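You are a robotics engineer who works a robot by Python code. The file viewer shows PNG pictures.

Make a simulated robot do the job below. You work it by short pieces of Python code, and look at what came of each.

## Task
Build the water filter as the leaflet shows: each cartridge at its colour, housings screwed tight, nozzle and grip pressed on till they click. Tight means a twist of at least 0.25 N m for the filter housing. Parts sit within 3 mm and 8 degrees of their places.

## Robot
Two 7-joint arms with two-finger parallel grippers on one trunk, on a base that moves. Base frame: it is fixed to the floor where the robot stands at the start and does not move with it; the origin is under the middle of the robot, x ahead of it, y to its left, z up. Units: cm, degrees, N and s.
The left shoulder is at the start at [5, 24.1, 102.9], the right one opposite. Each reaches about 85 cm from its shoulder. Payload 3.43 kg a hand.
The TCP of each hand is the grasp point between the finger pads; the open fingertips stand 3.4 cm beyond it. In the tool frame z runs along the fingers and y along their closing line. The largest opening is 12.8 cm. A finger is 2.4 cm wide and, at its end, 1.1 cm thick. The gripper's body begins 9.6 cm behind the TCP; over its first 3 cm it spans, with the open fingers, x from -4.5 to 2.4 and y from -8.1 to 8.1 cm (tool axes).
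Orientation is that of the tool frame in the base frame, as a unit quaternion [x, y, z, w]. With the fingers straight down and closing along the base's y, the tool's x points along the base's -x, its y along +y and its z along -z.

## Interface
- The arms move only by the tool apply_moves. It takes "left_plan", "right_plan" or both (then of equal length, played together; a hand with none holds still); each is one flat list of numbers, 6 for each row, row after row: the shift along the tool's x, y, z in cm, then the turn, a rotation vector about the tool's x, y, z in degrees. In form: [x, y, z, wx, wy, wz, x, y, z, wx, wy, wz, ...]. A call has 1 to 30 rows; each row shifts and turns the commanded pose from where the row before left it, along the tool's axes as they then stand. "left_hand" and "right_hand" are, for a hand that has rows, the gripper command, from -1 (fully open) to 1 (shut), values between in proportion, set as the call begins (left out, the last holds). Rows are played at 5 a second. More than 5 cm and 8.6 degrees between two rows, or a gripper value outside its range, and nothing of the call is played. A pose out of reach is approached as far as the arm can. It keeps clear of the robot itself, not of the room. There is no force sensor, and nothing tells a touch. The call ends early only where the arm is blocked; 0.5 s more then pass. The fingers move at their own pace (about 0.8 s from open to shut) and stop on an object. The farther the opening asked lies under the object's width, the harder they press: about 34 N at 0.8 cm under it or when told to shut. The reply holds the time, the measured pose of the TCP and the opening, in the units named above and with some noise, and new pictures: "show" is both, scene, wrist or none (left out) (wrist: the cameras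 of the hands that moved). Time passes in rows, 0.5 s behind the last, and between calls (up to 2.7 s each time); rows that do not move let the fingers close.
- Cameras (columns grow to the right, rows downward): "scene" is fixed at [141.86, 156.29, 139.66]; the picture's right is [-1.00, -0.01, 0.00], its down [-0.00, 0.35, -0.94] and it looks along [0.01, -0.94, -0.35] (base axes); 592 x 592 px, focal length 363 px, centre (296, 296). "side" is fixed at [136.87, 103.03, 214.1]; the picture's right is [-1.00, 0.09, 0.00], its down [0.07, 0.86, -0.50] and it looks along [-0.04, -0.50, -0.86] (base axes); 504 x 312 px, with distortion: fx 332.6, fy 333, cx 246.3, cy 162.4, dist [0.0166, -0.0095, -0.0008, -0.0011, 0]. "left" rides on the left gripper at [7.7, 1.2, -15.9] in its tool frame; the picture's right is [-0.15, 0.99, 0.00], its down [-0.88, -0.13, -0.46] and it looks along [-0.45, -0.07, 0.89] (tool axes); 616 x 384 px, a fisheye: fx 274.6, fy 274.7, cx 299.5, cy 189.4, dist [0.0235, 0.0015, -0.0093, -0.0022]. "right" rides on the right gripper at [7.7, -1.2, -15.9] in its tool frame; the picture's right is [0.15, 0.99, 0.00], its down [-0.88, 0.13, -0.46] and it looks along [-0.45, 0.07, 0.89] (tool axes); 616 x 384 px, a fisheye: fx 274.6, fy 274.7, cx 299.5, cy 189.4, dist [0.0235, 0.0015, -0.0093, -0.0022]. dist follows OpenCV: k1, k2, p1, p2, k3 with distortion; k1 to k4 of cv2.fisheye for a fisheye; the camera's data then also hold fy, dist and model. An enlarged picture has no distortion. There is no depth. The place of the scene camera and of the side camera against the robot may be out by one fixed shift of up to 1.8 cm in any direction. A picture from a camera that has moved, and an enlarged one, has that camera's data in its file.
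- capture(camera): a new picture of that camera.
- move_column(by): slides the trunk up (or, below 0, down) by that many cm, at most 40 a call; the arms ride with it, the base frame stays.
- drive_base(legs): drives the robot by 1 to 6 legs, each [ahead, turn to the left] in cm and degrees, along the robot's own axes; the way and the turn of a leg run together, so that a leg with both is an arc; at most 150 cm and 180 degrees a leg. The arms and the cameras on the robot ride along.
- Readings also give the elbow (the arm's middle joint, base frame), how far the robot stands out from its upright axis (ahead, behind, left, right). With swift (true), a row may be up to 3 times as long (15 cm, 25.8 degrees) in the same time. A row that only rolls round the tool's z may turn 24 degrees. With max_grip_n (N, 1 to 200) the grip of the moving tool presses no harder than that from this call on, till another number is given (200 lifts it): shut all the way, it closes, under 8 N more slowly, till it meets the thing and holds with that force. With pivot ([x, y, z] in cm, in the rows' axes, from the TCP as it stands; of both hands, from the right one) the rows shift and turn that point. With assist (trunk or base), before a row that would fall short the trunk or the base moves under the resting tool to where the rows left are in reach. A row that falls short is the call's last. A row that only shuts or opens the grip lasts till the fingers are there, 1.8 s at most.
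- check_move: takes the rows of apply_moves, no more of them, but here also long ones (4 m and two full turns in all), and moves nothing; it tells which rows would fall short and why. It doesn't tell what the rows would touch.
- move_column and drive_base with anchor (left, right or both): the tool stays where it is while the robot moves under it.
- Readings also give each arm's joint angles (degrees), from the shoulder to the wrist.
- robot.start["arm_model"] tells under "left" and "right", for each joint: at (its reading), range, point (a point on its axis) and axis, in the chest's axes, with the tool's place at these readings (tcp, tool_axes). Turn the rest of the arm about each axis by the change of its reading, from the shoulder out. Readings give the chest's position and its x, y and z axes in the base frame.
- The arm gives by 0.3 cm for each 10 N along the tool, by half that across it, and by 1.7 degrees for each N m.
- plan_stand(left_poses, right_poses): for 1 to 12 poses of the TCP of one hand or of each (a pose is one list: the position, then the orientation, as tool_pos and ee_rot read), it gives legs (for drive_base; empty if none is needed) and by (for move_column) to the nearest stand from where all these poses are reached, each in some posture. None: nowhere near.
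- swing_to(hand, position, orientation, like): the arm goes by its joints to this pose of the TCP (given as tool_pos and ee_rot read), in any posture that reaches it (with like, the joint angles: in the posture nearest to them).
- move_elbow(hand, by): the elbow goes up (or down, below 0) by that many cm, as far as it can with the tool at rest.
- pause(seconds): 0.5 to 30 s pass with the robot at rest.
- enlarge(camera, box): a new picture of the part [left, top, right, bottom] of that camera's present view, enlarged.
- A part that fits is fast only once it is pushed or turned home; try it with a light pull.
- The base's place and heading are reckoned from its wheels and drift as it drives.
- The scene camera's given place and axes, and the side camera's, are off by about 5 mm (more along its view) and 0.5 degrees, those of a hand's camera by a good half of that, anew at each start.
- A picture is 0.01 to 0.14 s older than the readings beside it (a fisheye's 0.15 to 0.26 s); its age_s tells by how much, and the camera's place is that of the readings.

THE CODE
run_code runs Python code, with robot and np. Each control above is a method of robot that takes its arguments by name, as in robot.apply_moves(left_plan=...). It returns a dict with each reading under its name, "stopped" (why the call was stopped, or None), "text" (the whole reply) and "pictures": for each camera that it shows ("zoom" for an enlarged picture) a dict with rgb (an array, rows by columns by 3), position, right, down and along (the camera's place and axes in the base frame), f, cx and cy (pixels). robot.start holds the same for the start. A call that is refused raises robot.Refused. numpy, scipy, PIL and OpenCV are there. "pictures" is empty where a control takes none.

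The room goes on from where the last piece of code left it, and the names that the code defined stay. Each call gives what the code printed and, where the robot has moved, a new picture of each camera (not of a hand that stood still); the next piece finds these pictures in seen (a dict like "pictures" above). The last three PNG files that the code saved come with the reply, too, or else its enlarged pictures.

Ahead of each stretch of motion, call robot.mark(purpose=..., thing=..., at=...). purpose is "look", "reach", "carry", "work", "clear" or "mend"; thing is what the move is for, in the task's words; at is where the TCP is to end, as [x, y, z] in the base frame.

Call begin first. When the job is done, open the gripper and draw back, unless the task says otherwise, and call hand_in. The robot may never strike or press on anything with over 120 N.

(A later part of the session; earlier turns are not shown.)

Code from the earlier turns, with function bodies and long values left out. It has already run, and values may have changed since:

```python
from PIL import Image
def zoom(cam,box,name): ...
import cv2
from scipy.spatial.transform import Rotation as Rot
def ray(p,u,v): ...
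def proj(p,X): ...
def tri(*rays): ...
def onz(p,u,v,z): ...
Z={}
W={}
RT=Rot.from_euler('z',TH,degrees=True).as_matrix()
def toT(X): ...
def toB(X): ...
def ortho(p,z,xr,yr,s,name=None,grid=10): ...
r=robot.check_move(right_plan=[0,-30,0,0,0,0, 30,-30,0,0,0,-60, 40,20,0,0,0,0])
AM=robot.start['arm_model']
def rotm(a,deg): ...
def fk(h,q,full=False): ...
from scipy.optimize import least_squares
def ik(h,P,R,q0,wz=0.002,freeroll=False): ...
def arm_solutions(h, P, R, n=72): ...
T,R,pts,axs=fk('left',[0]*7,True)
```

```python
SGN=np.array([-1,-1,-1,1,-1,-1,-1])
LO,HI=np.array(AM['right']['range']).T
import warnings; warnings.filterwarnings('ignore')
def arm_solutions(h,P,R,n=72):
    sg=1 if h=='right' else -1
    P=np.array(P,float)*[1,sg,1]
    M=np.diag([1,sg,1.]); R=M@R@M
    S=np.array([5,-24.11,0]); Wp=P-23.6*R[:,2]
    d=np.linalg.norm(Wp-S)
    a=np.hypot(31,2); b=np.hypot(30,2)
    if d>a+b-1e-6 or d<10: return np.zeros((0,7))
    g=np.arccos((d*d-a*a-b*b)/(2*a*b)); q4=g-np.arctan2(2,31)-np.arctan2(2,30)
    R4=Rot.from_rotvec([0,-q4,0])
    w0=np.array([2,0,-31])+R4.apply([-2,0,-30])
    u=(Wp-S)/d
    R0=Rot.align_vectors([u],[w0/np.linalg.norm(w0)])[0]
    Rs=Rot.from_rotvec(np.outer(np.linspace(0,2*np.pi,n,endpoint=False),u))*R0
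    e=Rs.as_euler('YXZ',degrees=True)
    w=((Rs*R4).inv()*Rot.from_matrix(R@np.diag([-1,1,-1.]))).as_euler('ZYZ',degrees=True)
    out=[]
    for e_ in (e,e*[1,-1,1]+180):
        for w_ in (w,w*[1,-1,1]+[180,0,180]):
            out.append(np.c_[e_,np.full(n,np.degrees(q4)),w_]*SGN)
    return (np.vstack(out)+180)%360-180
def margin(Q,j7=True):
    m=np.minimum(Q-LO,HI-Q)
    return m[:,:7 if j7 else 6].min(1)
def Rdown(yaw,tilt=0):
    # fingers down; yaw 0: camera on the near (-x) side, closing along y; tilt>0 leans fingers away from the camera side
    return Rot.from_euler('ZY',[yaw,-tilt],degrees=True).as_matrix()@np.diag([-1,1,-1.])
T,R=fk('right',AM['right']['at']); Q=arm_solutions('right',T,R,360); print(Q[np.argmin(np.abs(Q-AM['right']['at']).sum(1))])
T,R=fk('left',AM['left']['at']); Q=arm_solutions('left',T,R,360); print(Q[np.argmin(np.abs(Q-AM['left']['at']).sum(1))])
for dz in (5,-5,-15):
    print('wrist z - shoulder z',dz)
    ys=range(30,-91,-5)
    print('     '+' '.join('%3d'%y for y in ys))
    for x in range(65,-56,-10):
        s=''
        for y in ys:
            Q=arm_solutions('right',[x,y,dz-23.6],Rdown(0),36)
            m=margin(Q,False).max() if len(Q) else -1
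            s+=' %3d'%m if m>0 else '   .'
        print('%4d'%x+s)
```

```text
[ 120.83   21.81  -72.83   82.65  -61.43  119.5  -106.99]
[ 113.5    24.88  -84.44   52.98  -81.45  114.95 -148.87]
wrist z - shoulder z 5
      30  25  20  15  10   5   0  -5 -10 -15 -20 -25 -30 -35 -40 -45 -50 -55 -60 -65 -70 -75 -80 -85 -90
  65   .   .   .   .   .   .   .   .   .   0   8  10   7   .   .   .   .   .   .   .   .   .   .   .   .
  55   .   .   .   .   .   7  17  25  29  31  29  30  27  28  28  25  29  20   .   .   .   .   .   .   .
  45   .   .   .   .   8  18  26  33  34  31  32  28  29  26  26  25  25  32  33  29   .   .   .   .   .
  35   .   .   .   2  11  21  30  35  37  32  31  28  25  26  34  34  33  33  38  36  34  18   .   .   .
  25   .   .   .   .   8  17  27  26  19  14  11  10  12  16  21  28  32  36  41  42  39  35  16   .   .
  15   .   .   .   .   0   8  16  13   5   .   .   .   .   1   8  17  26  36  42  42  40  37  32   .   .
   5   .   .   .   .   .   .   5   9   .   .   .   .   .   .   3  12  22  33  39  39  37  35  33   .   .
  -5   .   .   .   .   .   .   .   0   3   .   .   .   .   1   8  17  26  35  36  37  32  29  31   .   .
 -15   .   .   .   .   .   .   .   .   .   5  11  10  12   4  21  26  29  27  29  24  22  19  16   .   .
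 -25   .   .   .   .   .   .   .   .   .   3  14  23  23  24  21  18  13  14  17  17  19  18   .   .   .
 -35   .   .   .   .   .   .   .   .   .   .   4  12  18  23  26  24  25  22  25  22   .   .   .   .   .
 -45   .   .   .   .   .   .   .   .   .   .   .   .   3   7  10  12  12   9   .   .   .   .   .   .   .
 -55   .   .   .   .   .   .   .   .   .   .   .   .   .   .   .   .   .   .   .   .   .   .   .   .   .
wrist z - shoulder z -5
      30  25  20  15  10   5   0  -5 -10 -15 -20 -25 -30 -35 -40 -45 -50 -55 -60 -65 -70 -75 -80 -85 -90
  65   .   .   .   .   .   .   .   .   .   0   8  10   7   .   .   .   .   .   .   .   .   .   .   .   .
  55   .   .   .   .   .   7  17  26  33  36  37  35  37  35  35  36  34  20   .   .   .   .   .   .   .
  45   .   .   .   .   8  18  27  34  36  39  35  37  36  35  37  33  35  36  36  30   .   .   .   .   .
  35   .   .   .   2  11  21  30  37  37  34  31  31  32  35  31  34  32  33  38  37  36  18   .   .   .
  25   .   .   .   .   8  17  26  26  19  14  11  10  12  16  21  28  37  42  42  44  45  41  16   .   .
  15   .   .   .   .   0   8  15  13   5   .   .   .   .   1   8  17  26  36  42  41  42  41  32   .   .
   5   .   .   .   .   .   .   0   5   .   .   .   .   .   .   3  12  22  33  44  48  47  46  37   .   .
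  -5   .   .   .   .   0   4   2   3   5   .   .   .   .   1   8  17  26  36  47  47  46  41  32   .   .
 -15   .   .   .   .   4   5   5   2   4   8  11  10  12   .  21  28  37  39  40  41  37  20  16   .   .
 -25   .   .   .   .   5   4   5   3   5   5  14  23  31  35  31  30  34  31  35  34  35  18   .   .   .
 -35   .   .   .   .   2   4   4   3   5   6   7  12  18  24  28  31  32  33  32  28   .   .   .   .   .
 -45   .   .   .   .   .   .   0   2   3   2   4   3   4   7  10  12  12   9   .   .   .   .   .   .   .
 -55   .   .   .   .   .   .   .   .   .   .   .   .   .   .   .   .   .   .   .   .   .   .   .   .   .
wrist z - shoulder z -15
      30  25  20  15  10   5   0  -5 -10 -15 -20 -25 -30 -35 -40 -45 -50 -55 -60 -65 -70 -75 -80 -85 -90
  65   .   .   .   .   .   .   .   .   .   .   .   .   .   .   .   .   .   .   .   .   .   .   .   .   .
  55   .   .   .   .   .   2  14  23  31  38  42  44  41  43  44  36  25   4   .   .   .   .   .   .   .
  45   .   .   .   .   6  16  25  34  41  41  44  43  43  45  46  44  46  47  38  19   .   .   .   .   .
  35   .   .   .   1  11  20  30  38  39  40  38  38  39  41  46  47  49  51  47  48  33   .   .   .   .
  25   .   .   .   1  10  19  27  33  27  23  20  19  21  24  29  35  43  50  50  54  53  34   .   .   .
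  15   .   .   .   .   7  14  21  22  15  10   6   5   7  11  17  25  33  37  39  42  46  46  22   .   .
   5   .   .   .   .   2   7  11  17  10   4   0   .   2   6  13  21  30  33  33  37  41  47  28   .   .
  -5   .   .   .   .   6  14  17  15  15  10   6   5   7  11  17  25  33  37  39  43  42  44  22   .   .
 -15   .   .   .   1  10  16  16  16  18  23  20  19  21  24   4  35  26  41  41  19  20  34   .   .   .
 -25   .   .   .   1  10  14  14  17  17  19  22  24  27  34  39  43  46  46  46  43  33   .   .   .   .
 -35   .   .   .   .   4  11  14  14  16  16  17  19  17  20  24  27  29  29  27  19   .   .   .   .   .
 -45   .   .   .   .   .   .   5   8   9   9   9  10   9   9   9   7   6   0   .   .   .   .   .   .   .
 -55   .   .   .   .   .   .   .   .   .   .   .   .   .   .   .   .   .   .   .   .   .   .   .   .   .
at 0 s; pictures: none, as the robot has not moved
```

```python
def arm_solutions(h,P,R,n=72):
    sg=1 if h=='right' else -1
    P=np.array(P,float)*[1,sg,1]
    M=np.diag([1,sg,1.]); R=M@R@M
    S=np.array([5,-24.11,0]); Wp=P-23.6*R[:,2]
    d=np.linalg.norm(Wp-S)
    a=np.hypot(31,2); b=np.hypot(30,2)
    if d>a+b-1e-6 or d<10: return np.zeros((0,7))
    g=np.arccos((d*d-a*a-b*b)/(2*a*b)); q4=g+np.arctan2(2,31)+np.arctan2(2,30)
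    R4=Rot.from_rotvec([0,-q4,0])
    w0=np.array([2,0,-31])+R4.apply([-2,0,-30])
    u=(Wp-S)/d
    R0=Rot.align_vectors([u],[w0/np.linalg.norm(w0)])[0]
    Rs=Rot.from_rotvec(np.outer(np.linspace(0,2*np.pi,n,endpoint=False),u))*R0
    e=Rs.as_euler('YXZ',degrees=True)
    w=((Rs*R4).inv()*Rot.from_matrix(R@np.diag([-1,1,-1.]))).as_euler('ZYZ',degrees=True)
    out=[]
    for e_ in (e,e*[1,-1,1]+180):
        for w_ in (w,w*[1,-1,1]+[180,0,180]):
            out.append(np.c_[e_,np.full(n,np.degrees(q4)),w_]*SGN)
    return (np.vstack(out)+180)%360-180
for h in ('right','left'):
    T,R=fk(h,AM[h]['at']); Q=arm_solutions(h,T,R,720); print(Q[np.argmin(np.abs(Q-AM[h]['at']).sum(1))],AM[h]['at'])
for dz in (10,0,-10):
    print('wrist z - shoulder z',dz)
    ys=range(30,-91,-5)
    print('     '+' '.join('%3d'%y for y in ys))
    for x in range(65,-56,-10):
        s=''
        for y in ys:
            Q=arm_solutions('right',[x,y,dz-23.6],Rdown(0),72)
            if len(Q): Q=Q[Q[:,5]>0]
            m=margin(Q,False).max() if len(Q) else -1
            s+=' %3d'%m if m>0 else '   .'
        print('%4d'%x+s)
```

```text
[118.85  28.89 -72.4   97.66 -57.68 115.22 -99.73] [118.92, 28.9, -72.49, 97.65, -57.64, 115.16, -99.77]
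[ 112.75   32.21  -84.18   67.99  -77.95  113.51 -140.62] [112.81, 32.21, -84.3, 68.0, -77.86, 113.46, -140.63]
wrist z - shoulder z 10
      30  25  20  15  10   5   0  -5 -10 -15 -20 -25 -30 -35 -40 -45 -50 -55 -60 -65 -70 -75 -80 -85 -90
  65   .   .   .   .   .   .   .   .   .   .  13  16   8   .   .   .   .   .   .   .   .   .   .   .   .
  55   .   .   .   .   .  12  22  30  30  30  29  28  26  25  25  24  28  25   .   .   .   .   .   .   .
  45   .   .   .   4  15  25  31  34  33  32  30  28  25  23  25  28  28  28  33  29   .   .   .   .   .
  35   .   .   .   9  19  28  36  30  25  21  19  18  19  22  27  30  31  30  33  38  35  28   .   .   .
  25   .   .   .   8  17  26  21  13   7   2   0   .   0   4   9  16  24  26  34  40  40  36  25   .   .
  15   .   .   .   2  10  19  10   2   .   .   .   .   .   .   .   5  14  23  34  41  39  35  32   .   .
   5   .   .   .   .   5  12   7   .   .   .   .   .   .   .   .   0  10  20  31  38  37  33  30   .   .
  -5   .   .   .   .   .   4   7   2   .   .   .   .   .   .   .   5  14  23  34  34  33  29  27   .   .
 -15   .   .   .   .   .   .   .   .   0   2   0   .   0   4   9  16  24  31  28  28  24  17  24   .   .
 -25   .   .   .   .   .   .   .   .   0  10  19  18  19  19  12   9   7  12   9   8  13  17   .   .   .
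 -35   .   .   .   .   .   .   .   .   .   3  11  18  22  24  21  21  20  19  19  19   .   .   .   .   .
 -45   .   .   .   .   .   .   .   .   .   .   .   4   9  13  16  17  17  14   .   .   .   .   .   .   .
 -55   .   .   .   .   .   .   .   .   .   .   .   .   .   .   .   .   .   .   .   .   .   .   .   .   .
wrist z - shoulder z 0
      30  25  20  15  10   5   0  -5 -10 -15 -20 -25 -30 -35 -40 -45 -50 -55 -60 -65 -70 -75 -80 -85 -90
  65   .   .   .   .   .   .   .   .   .  19  26  27  24  13   .   .   .   .   .   .   .   .   .   .   .
  55   .   .   .   .   0  15  25  32  35  35  36  34  33  33  33  31  31  33   .   .   .   .   .   .   .
  45   .   .   .   5  16  25  33  38  38  37  35  33  32  33  31  29  28  30  35  35  15   .   .   .   .
  35   .   .   .   9  19  28  34  27  22  18  15  15  16  19  23  29  37  39  40  40  39  34   .   .   .
  25   .   .   .   6  15  24  18  10   3   .   .   .   .   0   5  12  21  30  37  43  43  40  33   .   .
  15   .   .   .   .   6  13   7   .   .   .   .   .   .   .   .   0  10  20  31  43  47  46  42   .   .
   5   .   .   .   .   .   .   1   .   .   .   .   .   .   .   .   .   6  17  28  40  45  43  41  15   .
  -5   .   .   .   .   .   .   .   .   .   .   .   .   .   .   .   0  10  20  31  43  43  39  35   .   .
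 -15   .   .   .   .   .   .   0   .   .   .   .   .   .   0   5  12  21  30  38  37  35  32  25   .   .
 -25   .   .   .   .   0   .   .   0   1  11  15  15  16  19  23  24  27  29  27  25  25  28   .   .   .
 -35   .   .   .   .   .   .   .   0   .   4  12  19  26  30  31  29  29  30  29  29  15   .   .   .   .
 -45   .   .   .   .   .   .   .   .   0   0   1   6  11  15  18  20  20  18   .   .   .   .   .   .   .
 -55   .   .   .   .   .   .   .   .   .   .   .   .   .   .   .   .   .   .   .   .   .   .   .   .   .
wrist z - shoulder z -10
      30  25  20  15  10   5   0  -5 -10 -15 -20 -25 -30 -35 -40 -45 -50 -55 -60 -65 -70 -75 -80 -85 -90
  65   .   .   .   .   .   .   .   .   .   .  13  16   8   .   .   .   .   .   .   .   .   .   .   .   .
  55   .   .   .   .   .  12  23  32  39  39  41  40  40  41  39  41  40  31   .   .   .   .   .   .   .
  45   .   .   .   4  15  25  33  39  40  40  39  40  40  39  41  40  41  41  40  41   .   .   .   .   .
  35   .   .   .   9  19  28  35  30  25  21  19  18  19  22  27  33  40  49  45  41  40  28   .   .   .
  25   .   .   .   8  17  24  21  13   7   2   0   .   0   4   9  16  24  33  39  42  46  49  25   .   .
  15   .   .   .   2  10  17  10   2   .   .   .   .   .   .   .   5  14  23  34  39  39  39  44   .   .
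   5   .   .   .   .   1   5   7   .   .   .   .   .   .   .   .   0  10  20  31  41  41  41  42   .   .
  -5   .   .   .   2   9   7   8   2   .   .   .   .   .   .   .   5  14  23  34  46  49  47  44   .   .
 -15   .   .   .   7   9   8   9   9   7   2   0   .   0   4   9  16  24  33  44  48  47  43  25   .   .
 -25   .   .   .   7   9   8  10  10  11  12  19  18  19  22  27  33   9   8  10  28  42  28   .   .   .
 -35   .   .   .   1   9   8   8   9   9  11  13  18  24  30  34  37  38  39  37  33   .   .   .   .   .
 -45   .   .   .   .   .   4   7   9   9  10  10  11  11  13  16  18  17  14   .   .   .   .   .   .   .
 -55   .   .   .   .   .   .   .   .   .   .   .   .   .   .   .   .   .   .   .   .   .   .   .   .   .
at 0 s; pictures: none, as the robot has not moved
```

```python
S0=robot.start['pictures']
def zoomat(cam,XT,half,name=None,p=None):
    p=p or S0[cam]
    u,v=proj(p,toB(XT))[0]
    H,Wd=p['rgb'].shape[:2]
    hx=half; hy=half*H/Wd if cam=='side' else half
    box=[int(round(u-hx)),int(round(v-hy)),int(round(u+hx)),int(round(v+hy))]
    box=[max(0,box[0]),max(0,box[1]),min(Wd,box[2]),min(H,box[3])]
    z=robot.enlarge(camera=cam,box=box)['pictures']['zoom']
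    if name: Image.fromarray(z['rgb']).save(name)
    return z
Z['boss']=zoomat('scene',[0,20,84],30,'a.png')
Z['ring']=zoomat('scene',[-6,-88,81],20,'b.png')
Z['tube']=zoomat('side',[18,-103,84],36,'c.png')
for k in ('boss','ring','tube'): print(k,Z[k]['f'],Z[k]['rgb'].shape)
```

```text
boss 3582.1 (592, 592, 3)
ring 5373.1 (592, 592, 3)
tube 2318.4 (313, 504, 3)
at 0 s; pictures: a.png, b.png, c.png
```

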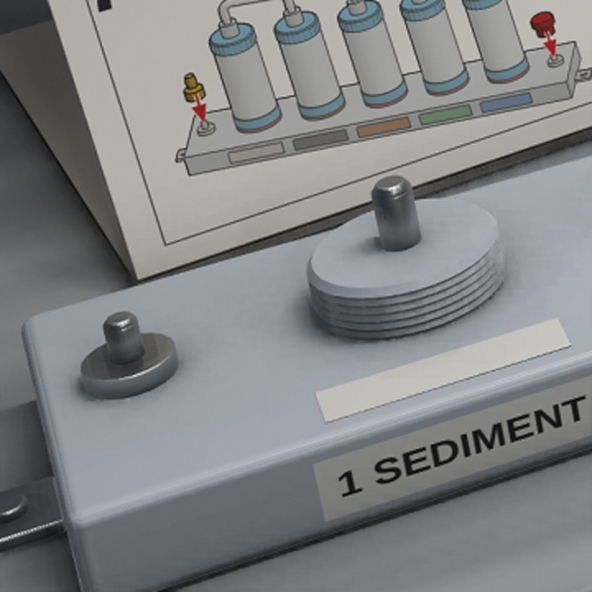

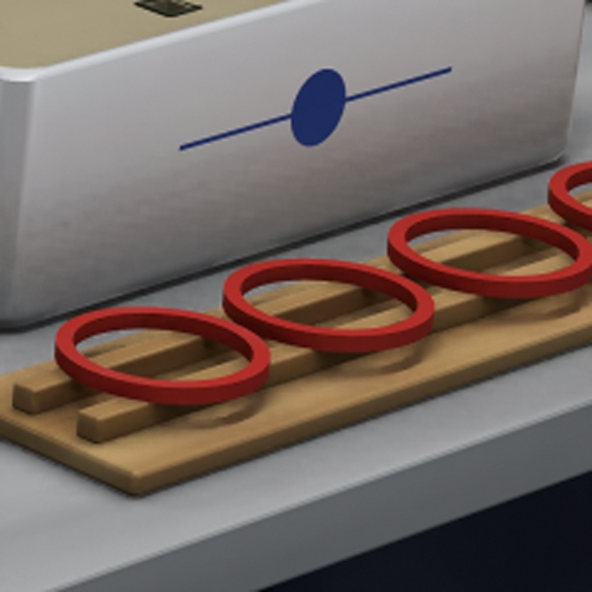

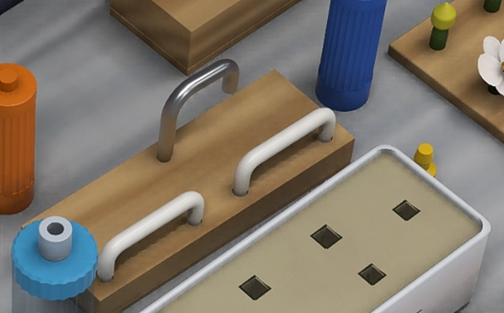

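```python
def circ(c,r,n=90):
    a=np.linspace(0,2*np.pi,n); return np.c_[c[0]+r*np.cos(a),c[1]+r*np.sin(a),np.full(n,c[2])]
def overlay(p,curvesB,name,scale=1,col=(0,255,0)):
    im=cv2.resize(p['rgb'],None,fx=scale,fy=scale,interpolation=cv2.INTER_CUBIC) if scale!=1 else p['rgb'].copy()
    im=np.ascontiguousarray(im)
    for c in curvesB:
        uv=(proj(p,c)+PO)*scale-0.5
        if len(uv)==1: cv2.drawMarker(im,tuple(np.round(uv[0]).astype(int)),col,0,9,1)
        else: cv2.polylines(im,[np.round(uv*16).astype(np.int32)],False,col,1,cv2.LINE_AA,4)
    Image.fromarray(im).save(name)
PO=0.0
def fitc(P):
    P=np.array(P)[:,:2]; A=np.c_[2*P,np.ones(len(P))]; s=np.linalg.lstsq(A,(P**2).sum(1),rcond=None)[0]
    r=np.sqrt(s[2]+s[0]**2+s[1]**2); return s[:2],r,np.std(np.linalg.norm(P-s[:2],axis=1))
def pc(p,pts,z): return fitc([toT(onz(p,u,v,z)) for u,v in pts])
def zat(p,u,v,xyT):
    o,d=ray(p,u,v); c=toB([xyT[0],xyT[1],0])[:2]; t=(c-o[:2])@d[:2]/(d[:2]@d[:2]); return (o+t*d)[2]
p=Z['ring']
print('ring outer',pc(p,[(55,338),(110,307),(180,313),(240,332),(270,360),(200,389),(120,379)],80.8))
print('ring inner',pc(p,[(74,340),(115,315),(175,320),(230,338),(253,358),(200,379),(120,369)],80.8))
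a=toT(onz(p,200,389,80.8)); print('ring thick',80.8-zat(p,199,404,a))
p=Z['boss']
print('pin1 z',zat(p,393,184,[0,16.89]),'boss top',zat(p,400,243,[0,16.89]))
zb=zat(p,400,243,[0,16.89])
print('boss top',pc(p,[(312,270),(330,236),(365,213),(450,198),(497,222),(470,265),(380,289)],zb))
a=toT(onz(p,380,289,zb)); print('boss h',zat(p,384,338,a))
print('pin dia',np.linalg.norm(onz(p,377,240,zb)-onz(p,421,240,zb)))
print('pin0',zat(p,120,318,[0.35,23.83]),zat(p,127,356,[0.35,23.83]))
print('collar',pc(p,[(80,372),(100,345),(150,333),(177,348),(150,373),(105,382)],zat(p,127,356,[0.35,23.83])))
for uv in [(22,322),(76,518),(316,393),(326,422),(571,347),(559,319)]: print(toT(onz(p,*uv,83.0)))
```

```text
ring outer (array([ -5.63, -82.8 ]), np.float64(2.884429540180881), np.float64(0.1341927050785635))
ring inner (array([ -5.64, -82.85]), np.float64(2.3189042082626727), np.float64(0.15284772951609754))
ring thick 0.4492733010623482
pin1 z 86.41515380646322 boss top 84.57679003777204
boss top (array([-0.09, 17.06]), np.float64(2.3354034961785883), np.float64(0.0797351731924603))
boss h 83.0752100691617
pin dia 1.2131168696924657
pin0 84.66473988520377 83.49379931705816
collar (array([ 0.27, 23.97]), np.float64(1.1507201192797138), np.float64(0.03813817338876084))
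[ 4.7  26.07 83.  ]
[-5.86 25.99 83.  ]
[-3.61 20.17 83.  ]
[-5.16 20.19 83.  ]
[-5.36 14.22 83.  ]
[-3.78 14.18 83.  ]
at 0 s; pictures: none, as the robot has not moved
```

```python
import glob,time
def enl(cam,box):
    return robot.enlarge(camera=cam,box=[int(b) for b in box])['pictures']['zoom']
def mosaic(tiles,f):
    # same camera place: merge pinhole tiles into one pinhole picture
    ex=np.array([[(0-t['cx'])/t['f'],(t['rgb'].shape[1]-t['cx'])/t['f'],(0-t['cy'])/t['f'],(t['rgb'].shape[0]-t['cy'])/t['f']] for t in tiles])
    x0,x1,y0,y1=ex[:,0].min(),ex[:,1].max(),ex[:,2].min(),ex[:,3].max()
    Wd,H=int((x1-x0)*f),int((y1-y0)*f)
    acc=np.zeros((H,Wd,3),np.float32); wt=np.zeros((H,Wd),np.float32)
    cx,cy=-x0*f,-y0*f
    for t in tiles:
        s=f/t['f']; M=np.array([[s,0,cx+(0.5-t['cx'])*s-0.5],[0,s,cy+(0.5-t['cy'])*s-0.5]])
        h,w=t['rgb'].shape[:2]
        m=np.minimum.outer(np.minimum(np.arange(h),np.arange(h)[::-1]),np.minimum(np.arange(w),np.arange(w)[::-1])).astype(np.float32)
        m=np.clip(m-1,0,20)
        mm=cv2.warpAffine(m,M,(Wd,H))
        acc+=cv2.warpAffine(t['rgb'].astype(np.float32),M,(Wd,H),flags=cv2.INTER_CUBIC)*mm[...,None]; wt+=mm
    out={k:tiles[0][k] for k in ('position','right','down','along')}
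    out.update(f=f,cx=cx,cy=cy,rgb=np.clip(acc/np.maximum(wt,1e-6)[...,None],0,255).astype(np.uint8))
    return out
t0=time.time()
tl=[enl('scene',[x,y,x+98,y+98]) for x in range(0,460,90) for y in (205,285,365) if not (x>300 and y>300)]
for t in tl[:2]: print({k:v for k,v in t.items() if k!='rgb'})
MS=mosaic(tl,2178.)
tl=[]
for x in range(0,400,76):
    for y in range(0,270,44):
        y=min(y,260)
        if y+52>190-0.62*x-20 and y<330-0.55*x+10: tl.append(enl('side',[x,y,x+84,y+52]))
for t in tl[:2]: print({k:v for k,v in t.items() if k!='rgb'})
MD=mosaic(tl,1996.)
print(len(tl),time.time()-t0,MS['rgb'].shape,MD['rgb'].shape)
Image.fromarray(MS['rgb']).resize((MS['rgb'].shape[1]//2,MS['rgb'].shape[0]//2)).save('a.png')
Image.fromarray(MD['rgb']).resize((MD['rgb'].shape[1]*2//3,MD['rgb'].shape[0]*2//3)).save('b.png')
```

```text
{'position': array([141.86, 156.29, 139.66]), 'right': array([-1.  , -0.01,  0.  ]), 'down': array([-0.  ,  0.35, -0.94]), 'along': array([ 0.01, -0.94, -0.35]), 'f': 2193.1, 'cx': 1788.1, 'cy': 549.7, 'age_s': 0.094}
{'position': array([141.86, 156.29, 139.66]), 'right': array([-1.  , -0.01,  0.  ]), 'down': array([-0.  ,  0.35, -0.94]), 'along': array([ 0.01, -0.94, -0.35]), 'f': 2193.1, 'cx': 1788.1, 'cy': 66.4, 'age_s': 0.094}
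{'position': array([136.87, 103.03, 214.1 ]), 'right': array([-1.  ,  0.09,  0.  ]), 'down': array([ 0.07,  0.86, -0.5 ]), 'along': array([-0.04, -0.5 , -0.86]), 'f': 2012.0, 'cx': 1479.0, 'cy': 182.1, 'age_s': 0.1}
{'position': array([136.87, 103.03, 214.1 ]), 'right': array([-1.  ,  0.09,  0.  ]), 'down': array([ 0.07,  0.86, -0.5 ]), 'along': array([-0.04, -0.5 , -0.86]), 'f': 2008.8, 'cx': 1477.0, 'cy': -82.1, 'age_s': 0.1}
26 56.284507751464844 (1547, 3287, 3) (1862, 2770, 3)
at 0 s; pictures: a.png, b.png
```

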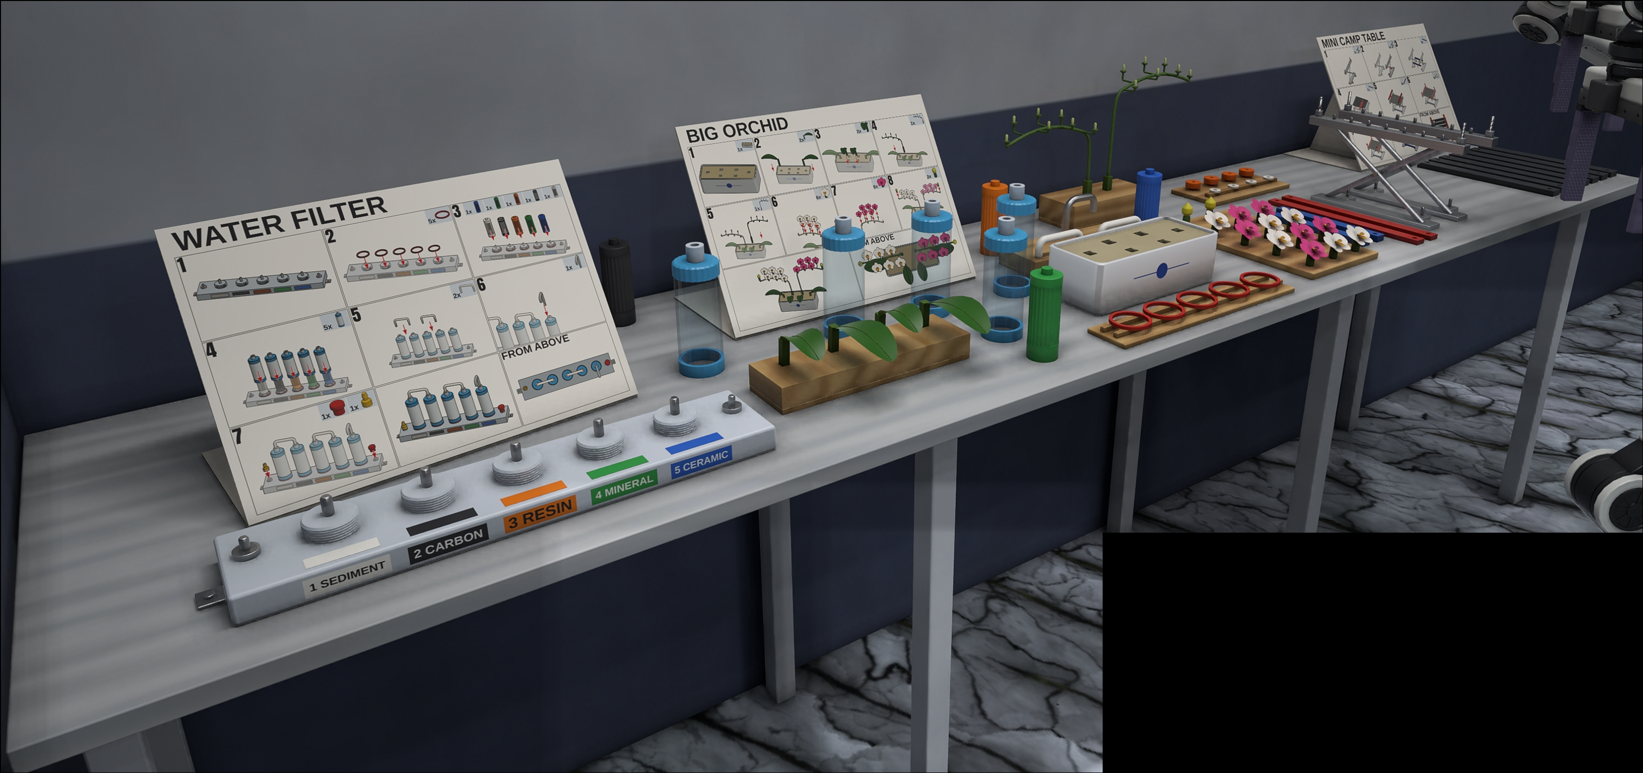

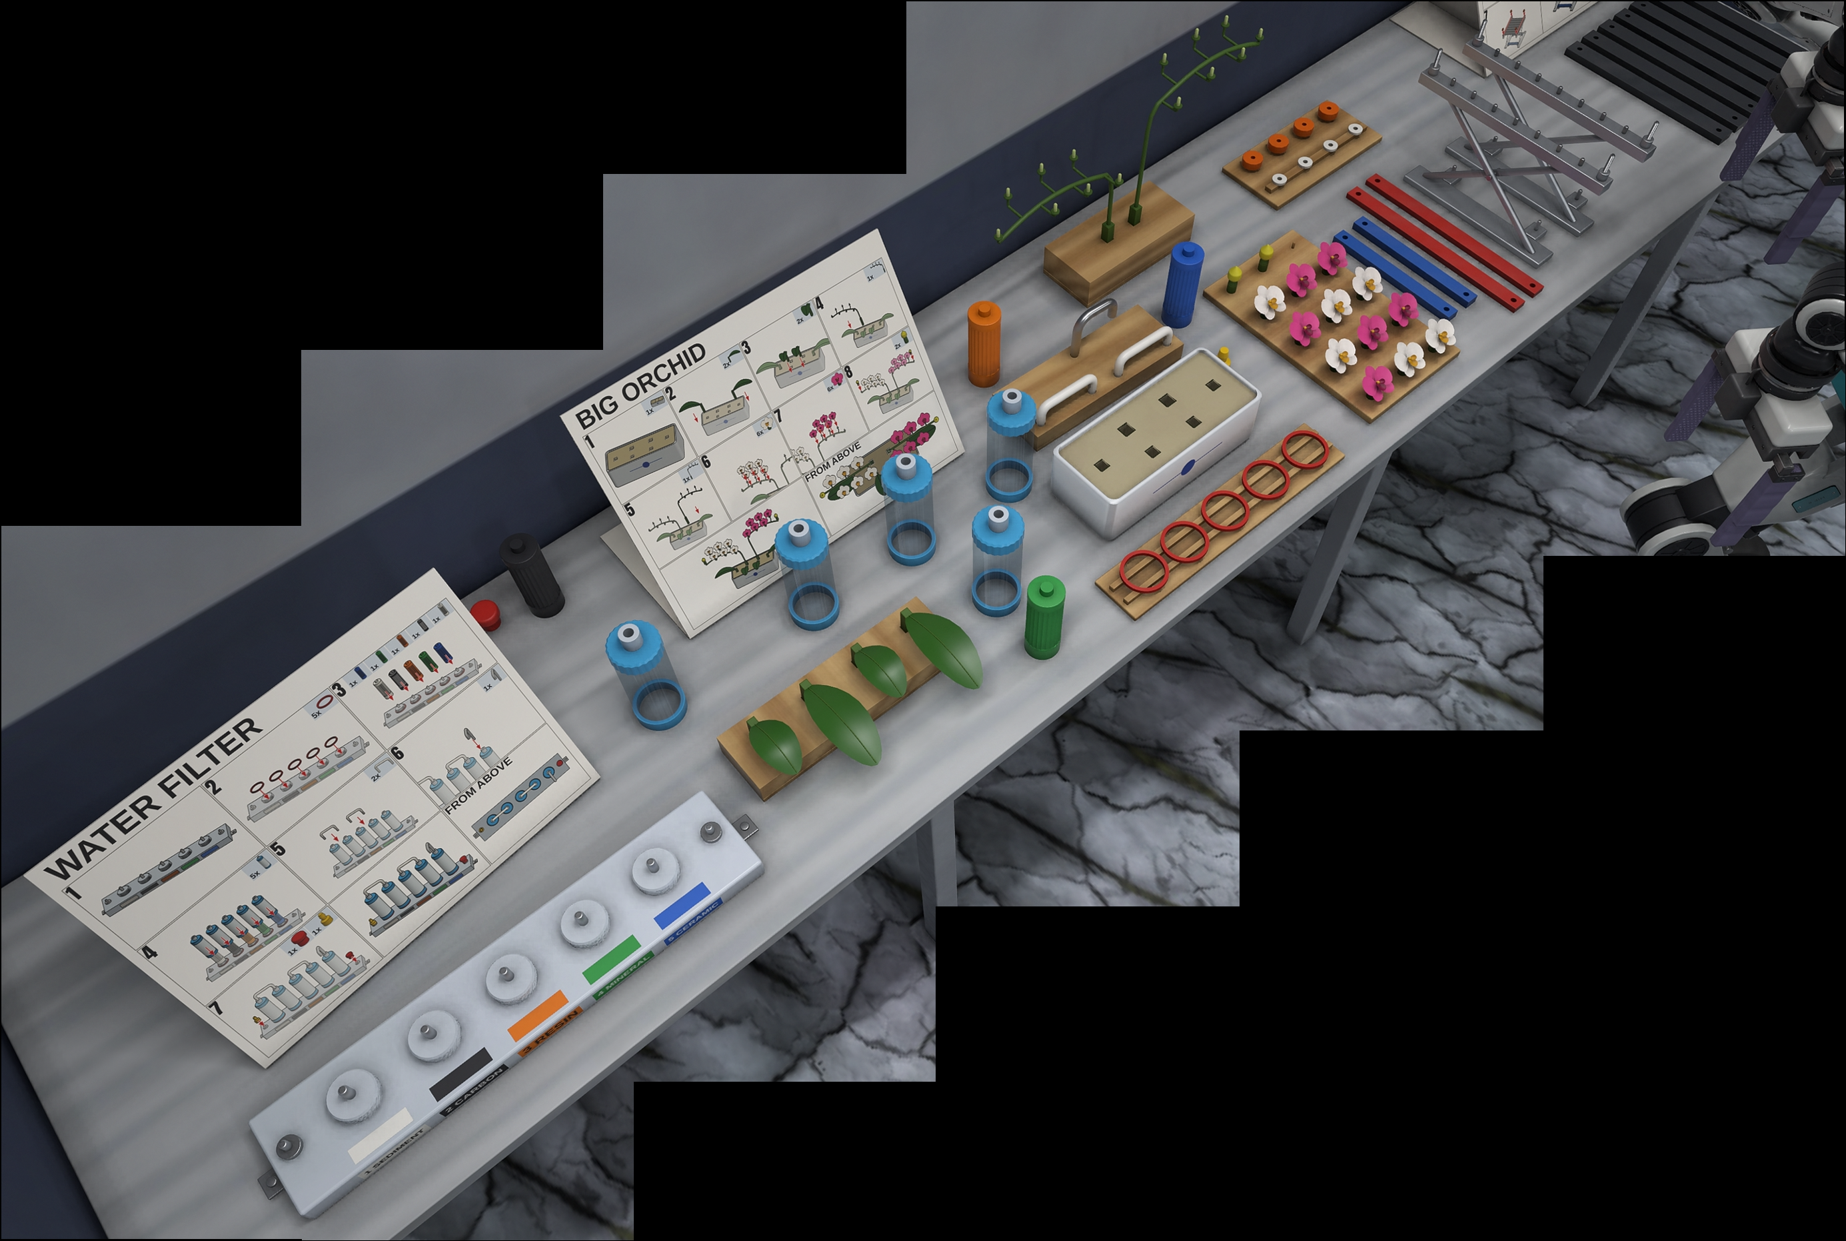

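```python
import pickle
pickle.dump((MS,MD),open('mos.pkl','wb'))
def t2(a,b): 
    X,e=tri(ray(MS,a[0]*2,a[1]*2),ray(MD,b[0]*1.5,b[1]*1.5)); return toT(X),round(e[0],2)
for k,a,b in [('fl TL',(155,230),(25,875)),('fl TR',(558,160),(434,569)),('fl BL',(249,523),(266,1066)),('fl BR',(637,395),(600,777)),
 ('ol TL',(676,127),(561,415)),('ol TR',(921,95),(878,230)),('ol BL',(734,337),(690,637)),('ol BR',(975,277),(965,451)),('ol foot',(675,298),(601,539)),
 ('stem1 tip',(1007,132),(999,231)),('stem1 b',(1038,108),(1042,165)),('stem1 c',(1059,109),(1074,151)),('stem1 d',(1095,121),(1119,175)),('stem2 top',(1145,57),(1197,29)),('stem2 end',(1191,67),(1260,29)),
 ('planter c',(1098,262),(1113,504)),('planter r',(1216,222),(1260,393)),('camp pin',(1464,117),(1612,156)),
 ('leafblk',(783,384),(763,783)),('leaf stalk',(783,338),(753,719)),('leaf stalk4',(925,302),(905,611)),
 ('spout top',(1082,197),(1095,305)),('leg',(946,437),(955,800)),('tab',(207,598),(270,1182))]:
    print(k,*t2(a,b))
print('table corner',toT(onz(MS,25*2,436*2,79.3)),toT(onz(MS,8*2,752*2,79.3)),toT(onz(MS,1630*2,181*2,79.3)))
print('wall corner',toT(onz(MS,20*2,400*2,85)))
print('grip',toT(onz(MD,485*1.5,611*1.5,81.7)),'nozzle',toT(onz(MD,1224*1.5,350*1.5,82.7)))
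print('foot',toT(onz(MS,202*2,452*2,79.4)))
def crop(p,XT,half,name=None,scale=2):
    u,v=proj(p,toB(XT))[0]; u=int(u);v=int(v)
    q=dict(p); im=p['rgb'][v-half:v+half,u-half:u+half]
    q['rgb']=cv2.resize(im,None,fx=scale,fy=scale,interpolation=cv2.INTER_CUBIC); q['f']=p['f']*scale
    q['cx']=(p['cx']-(u-half))*scale; q['cy']=(p['cy']-(v-half))*scale
    if name: Image.fromarray(q['rgb']).save(name)
    return q
Z['hs']=crop(MS,[17.9,-29.2,87.5],160,'a.png',3)
Z['gs']=crop(MS,[-4,-67.7,85],120,'b.png',4)
Z['ts']=crop(MS,[20,-100,86],130,'c.png',4)
```

```text
fl TL [ 25.2   24.52 106.43] 0.03
fl TR [ 30.08 -17.42 105.98] 0.05
fl BL [10.32 22.93 80.43] 0.09
fl BR [ 15.21 -18.98  79.63] 0.04
ol TL [ 38.44 -37.18 105.87] 0.04
ol TR [ 38.09 -79.64 105.4 ] 0.0
ol BL [ 23.37 -36.76  79.73] 0.14
ol BR [ 23.24 -79.46  78.97] 0.16
ol foot [ 42.29 -36.91  79.28] 0.02
stem1 tip [ 34.85 -95.53  97.82] 0.08
stem1 b [  38.22 -105.72  100.05] 0.12
stem1 c [  38.27 -111.14   99.19] 0.29
stem1 d [  32.25 -113.75   97.78] 0.06
stem2 top [  38.53 -132.79  106.25] 0.11
stem2 end [  35.01 -141.68  103.97] 0.03
planter c [  0.82 -82.92  87.33] 0.25
planter r [   0.09 -107.39   88.8 ] 0.1
camp pin [  -7.9  -161.43   99.47] 0.16
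leafblk [  1.18 -31.36  83.11] 0.16
leaf stalk [  6.5  -34.61  86.2 ] 0.11
leaf stalk4 [  6.17 -55.86  85.95] 0.05
spout top [  24.71 -103.54   87.53] 0.11
leg [-11.33 -46.72  76.71] 0.89
tab [ 0.35 27.6  79.95] 0.0
table corner [47.01 40.91 79.3 ] [-10.55  41.36  79.3 ] [ -13.65 -222.87   79.3 ]
wall corner [43.59 40.05 85.  ]
grip [ 40.86 -20.58  81.7 ] nozzle [  10.98 -114.13   82.7 ]
foot [30.9  25.15 79.4 ]
at 0 s; pictures: a.png, b.png, c.png
```

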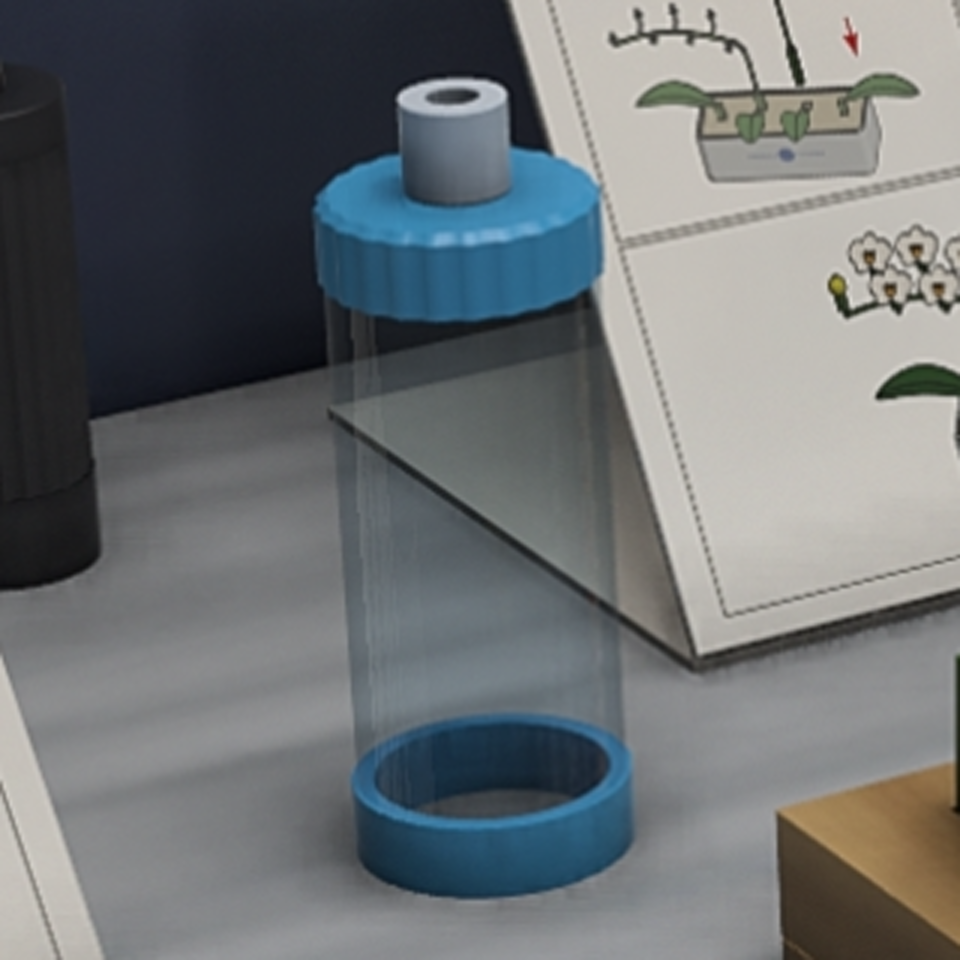

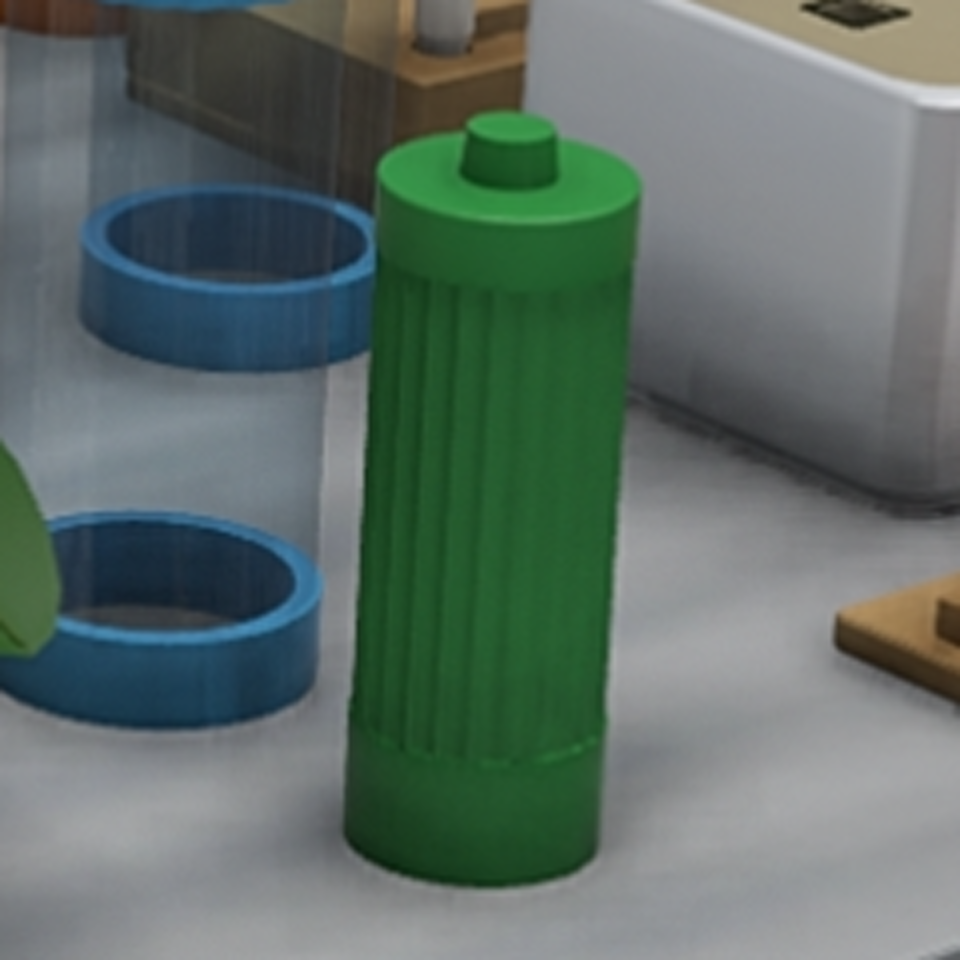

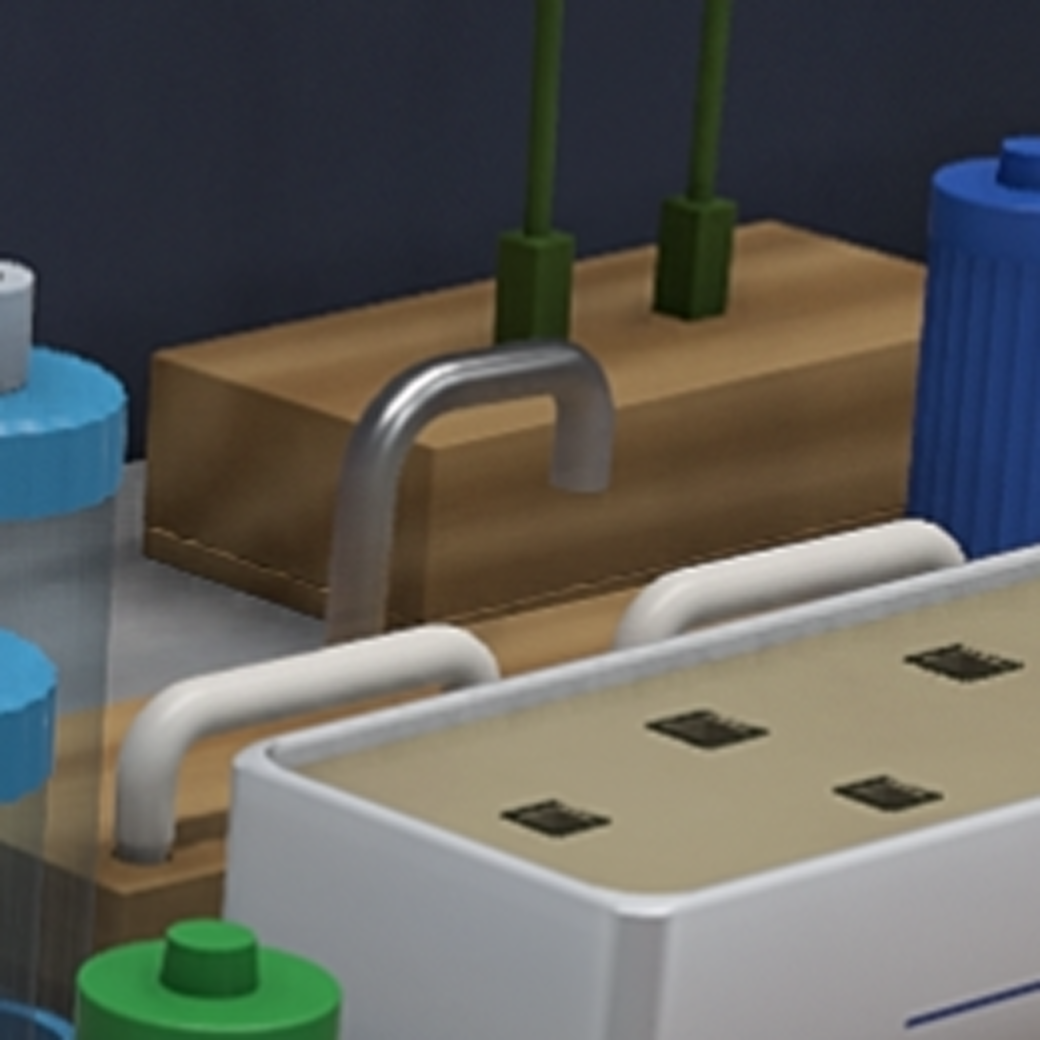

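```python
from scipy.ndimage import map_coordinates, gaussian_filter1d
def edges(p,uv,nrm,w,sig=1.0,mode='max'):
    s=np.arange(-w-3,w+3.01,0.5)
    tan=np.c_[-nrm[:,1],nrm[:,0]]
    img=p['rgb']
    prof=0
    for k in (-1.5,0,1.5):
        X=uv[:,None,:]+s[None,:,None]*nrm[:,None,:]+k*tan[:,None,:]-0.5
        prof=prof+cv2.remap(img,X[...,0].astype(np.float32),X[...,1].astype(np.float32),cv2.INTER_LINEAR,borderMode=cv2.BORDER_REPLICATE).astype(float)/3
    g=np.linalg.norm(gaussian_filter1d(prof,sig*2,axis=1,order=1),axis=2)*2
    gw=g*np.exp(-0.5*(s/(w*0.9))**2)[None]
    gw[:,:6]=0; gw[:,-6:]=0
    pk=np.zeros_like(g,bool); pk[:,1:-1]=(g[:,1:-1]>=g[:,:-2])&(g[:,1:-1]>g[:,2:])
    gw=gw*pk
    i=gw.argmax(1); ok=gw.max(1)>0; i=np.clip(i,1,len(s)-2); n=np.arange(len(i))
    a,b,c=g[n,i-1],g[n,i],g[n,i+1]
    d=s[i]+0.5*0.5*(a-c)/np.minimum(a-2*b+c,-1e-9)*ok
    H,Wd=img.shape[:2]
    ok&=(uv[:,0]>3)&(uv[:,0]<Wd-3)&(uv[:,1]>3)&(uv[:,1]<H-3)
    return d,b*ok
def arc(cam,c,r,part='all',n=40,ax=None,span=75):
    # circle about c; part: all / near / far as seen from cam position
    ax=np.array([0,0,1.]) if ax is None else np.array(ax)/np.linalg.norm(ax)
    v=np.array(cam)-c; v=v-(v@ax)*ax; v/=np.linalg.norm(v); w=np.cross(ax,v)
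    if part=='all': a=np.linspace(0,2*np.pi,n,endpoint=False)
    elif part=='near': a=np.radians(np.linspace(-span,span,n))
    elif part=='far': a=np.radians(np.linspace(180-span,180+span,n))
    else: a=np.radians(np.linspace(part[0],part[1],n))
    P=c+r*(np.outer(np.cos(a),v)+np.outer(np.sin(a),w)); T=-np.outer(np.sin(a),v)+np.outer(np.cos(a),w)
    return P,T
def sil(cam,c0,c1,r,n=12,sides=(1,-1)):
    c0=np.array(c0,float);c1=np.array(c1,float); ax=(c1-c0)/np.linalg.norm(c1-c0)
    v=np.array(cam)-c0; v=v-(v@ax)*ax; D=np.linalg.norm(v); v/=D; w=np.cross(ax,v)
    ca=min(r/D,0.999); sa=np.sqrt(1-ca*ca); t=np.linspace(0,1,n)[:,None]
    P=np.vstack([c0+(c1-c0)*t+r*(ca*v+s*sa*w) for s in sides]); return P,np.tile(ax,(len(P),1))
def efit(views,model,x0,ws=(8,5,3,2),thr=2.0,prior=None,sig=1.0,show=None,verbose=True,scale=1):
    # model(x,view_index,view)-> list of (P,T) in the view's frame
    x=np.array(x0,float)
    def pts(x,i,p):
        L=model(x,i,p); return np.vstack([l[0] for l in L]),np.vstack([l[1] for l in L])
    for w in ws:
        obs=[]
        for i,p in enumerate(views):
            P,T=pts(x,i,p); uv=proj(p,P); t=proj(p,P+0.01*T)-uv; t/=np.linalg.norm(t,axis=1)[:,None]+1e-12
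            nrm=np.c_[t[:,1],-t[:,0]]; d,g=edges(p,uv,nrm,w,sig)
            obs.append((uv+d[:,None]*nrm,nrm,np.clip(g/thr-0.5,0,1)))
        def f(x):
            r=[(((proj(p,pts(x,i,p)[0])-o[0])*o[1]).sum(1))*o[2] for i,(p,o) in enumerate(zip(views,obs))]
            if prior is not None: r.append(prior(x))
            return np.concatenate(r)
        s=least_squares(f,x,loss='cauchy',f_scale=max(0.4,w/5),x_scale=0.1,diff_step=None); x=s.x
    r=f(x); wt=np.concatenate([o[2] for o in obs]); rr=r[:len(wt)][wt>0.5]
    if verbose: print('fit',np.round(x,3).tolist(),'n',len(rr),'/',len(wt),'med px %.2f'%np.median(np.abs(rr)),'inl %.2f'%np.mean(np.abs(rr)<1))
    if show:
        ims=[]
        for i,p in enumerate(views):
            uv=proj(p,pts(x,i,p)[0]); H,Wd=p['rgb'].shape[:2]
            a=np.clip(uv.min(0)-25,0,[Wd-2,H-2]).astype(int); b=np.clip(uv.max(0)+25,a+2,[Wd,H]).astype(int)
            sc=min(700/(b-a).max(),5)
            im=np.ascontiguousarray(cv2.resize(p['rgb'][a[1]:b[1],a[0]:b[0]],None,fx=sc,fy=sc,interpolation=cv2.INTER_CUBIC))
            for q in (uv-a)*sc-0.5: cv2.circle(im,tuple(np.round(q*16).astype(int)),20,(255,255,0),-1,cv2.LINE_AA,4)
            ims.append(im)
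        Hm=max(i.shape[0] for i in ims)
        Image.fromarray(np.hstack([np.pad(i,((0,Hm-i.shape[0]),(0,4),(0,0))) for i in ims])).save(show)
    return x
def inT(p):
    q=dict(p); q['position']=toT(p['position'])
    for k in ('right','down','along'): q[k]=np.array(p[k])@RT
    return q
MST,MDT=inT(MS),inT(MD)
Zv=np.array([0,0,1.])
def m_ring(x,i,p):
    c=x[:3]; cam=p['position']
    return [arc(cam,c,x[3],'far'),arc(cam,c,x[4],'near'),arc(cam,c-Zv*x[5],x[3],'near',span=60),arc(cam,c-Zv*x[5],x[4],'far',span=50)]
RG=[]
for k in range(1,6):
    RG.append(efit([MST,MDT],m_ring,[*toT(W['ring%d'%k]),2.9,2.4,0.45],ws=(5,3,2,2),show='a.png' if k==3 else None))
def m_hous(x,i,p):
    c=np.array([x[0],x[1],x[2]]); cam=p['position']
    return [arc(cam,c,x[3],'near'),arc(cam,c+Zv*x[4],x[3],'near'),arc(cam,c+Zv*x[4],x[5],'all'),arc(cam,c+Zv*x[6],x[7],'all'),arc(cam,c+Zv*x[6],x[8],'all',20),
            arc(cam,c+Zv*x[9],x[10],'near'),arc(cam,c+Zv*x[11],x[10],(60,130),12),arc(cam,c+Zv*x[11],x[10],(-130,-60),12),arc(cam,c+Zv*x[11],x[7],'near',12)]
efit([MST,MDT],m_hous,[17.9,-29.2,79.7,2.8,1.5,2.35,16.4,1.1,0.5,12.9,2.8,14.4],show='b.png')
def m_cart(x,i,p):
    c=x[:3]; cam=p['position']
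    return [arc(cam,c,x[3],'near'),arc(cam,c+Zv*x[4],x[3],(-130,130)),arc(cam,c+Zv*x[5],x[6],'all',20),sil(cam,c+Zv*2.5,c+Zv*9,x[7])]
efit([MST,MDT],m_cart,[-4,-67.7,79.4,2.0,11,11.8,0.7,1.95],show='c.png');
```

```text
fit [-5.733, -82.98, 80.907, 2.782, 2.655, 0.669] n 315 / 320 med px 0.37 inl 0.84
fit [-5.897, -89.867, 80.531, 2.867, 2.58, 0.358] n 318 / 320 med px 0.25 inl 0.89
fit [-6.138, -96.695, 80.807, 2.932, 2.482, 0.524] n 313 / 320 med px 0.26 inl 0.81
fit [-6.079, -104.014, 80.711, 2.862, 2.526, 0.544] n 303 / 320 med px 0.41 inl 0.79
fit [-6.04, -111.298, 80.672, 2.741, 2.688, 0.639] n 313 / 320 med px 0.49 inl 0.71
fit [17.982, -29.123, 78.97, 2.487, 1.872, 2.477, 17.015, 1.105, 0.543, 13.183, 2.871, 14.854] n 504 / 512 med px 0.25 inl 0.90
fit [-4.491, -67.477, 78.943, 2.122, 11.587, 12.436, 0.695, 2.091] n 248 / 248 med px 0.25 inl 0.90
at 0 s; pictures: a.png, b.png, c.png
```

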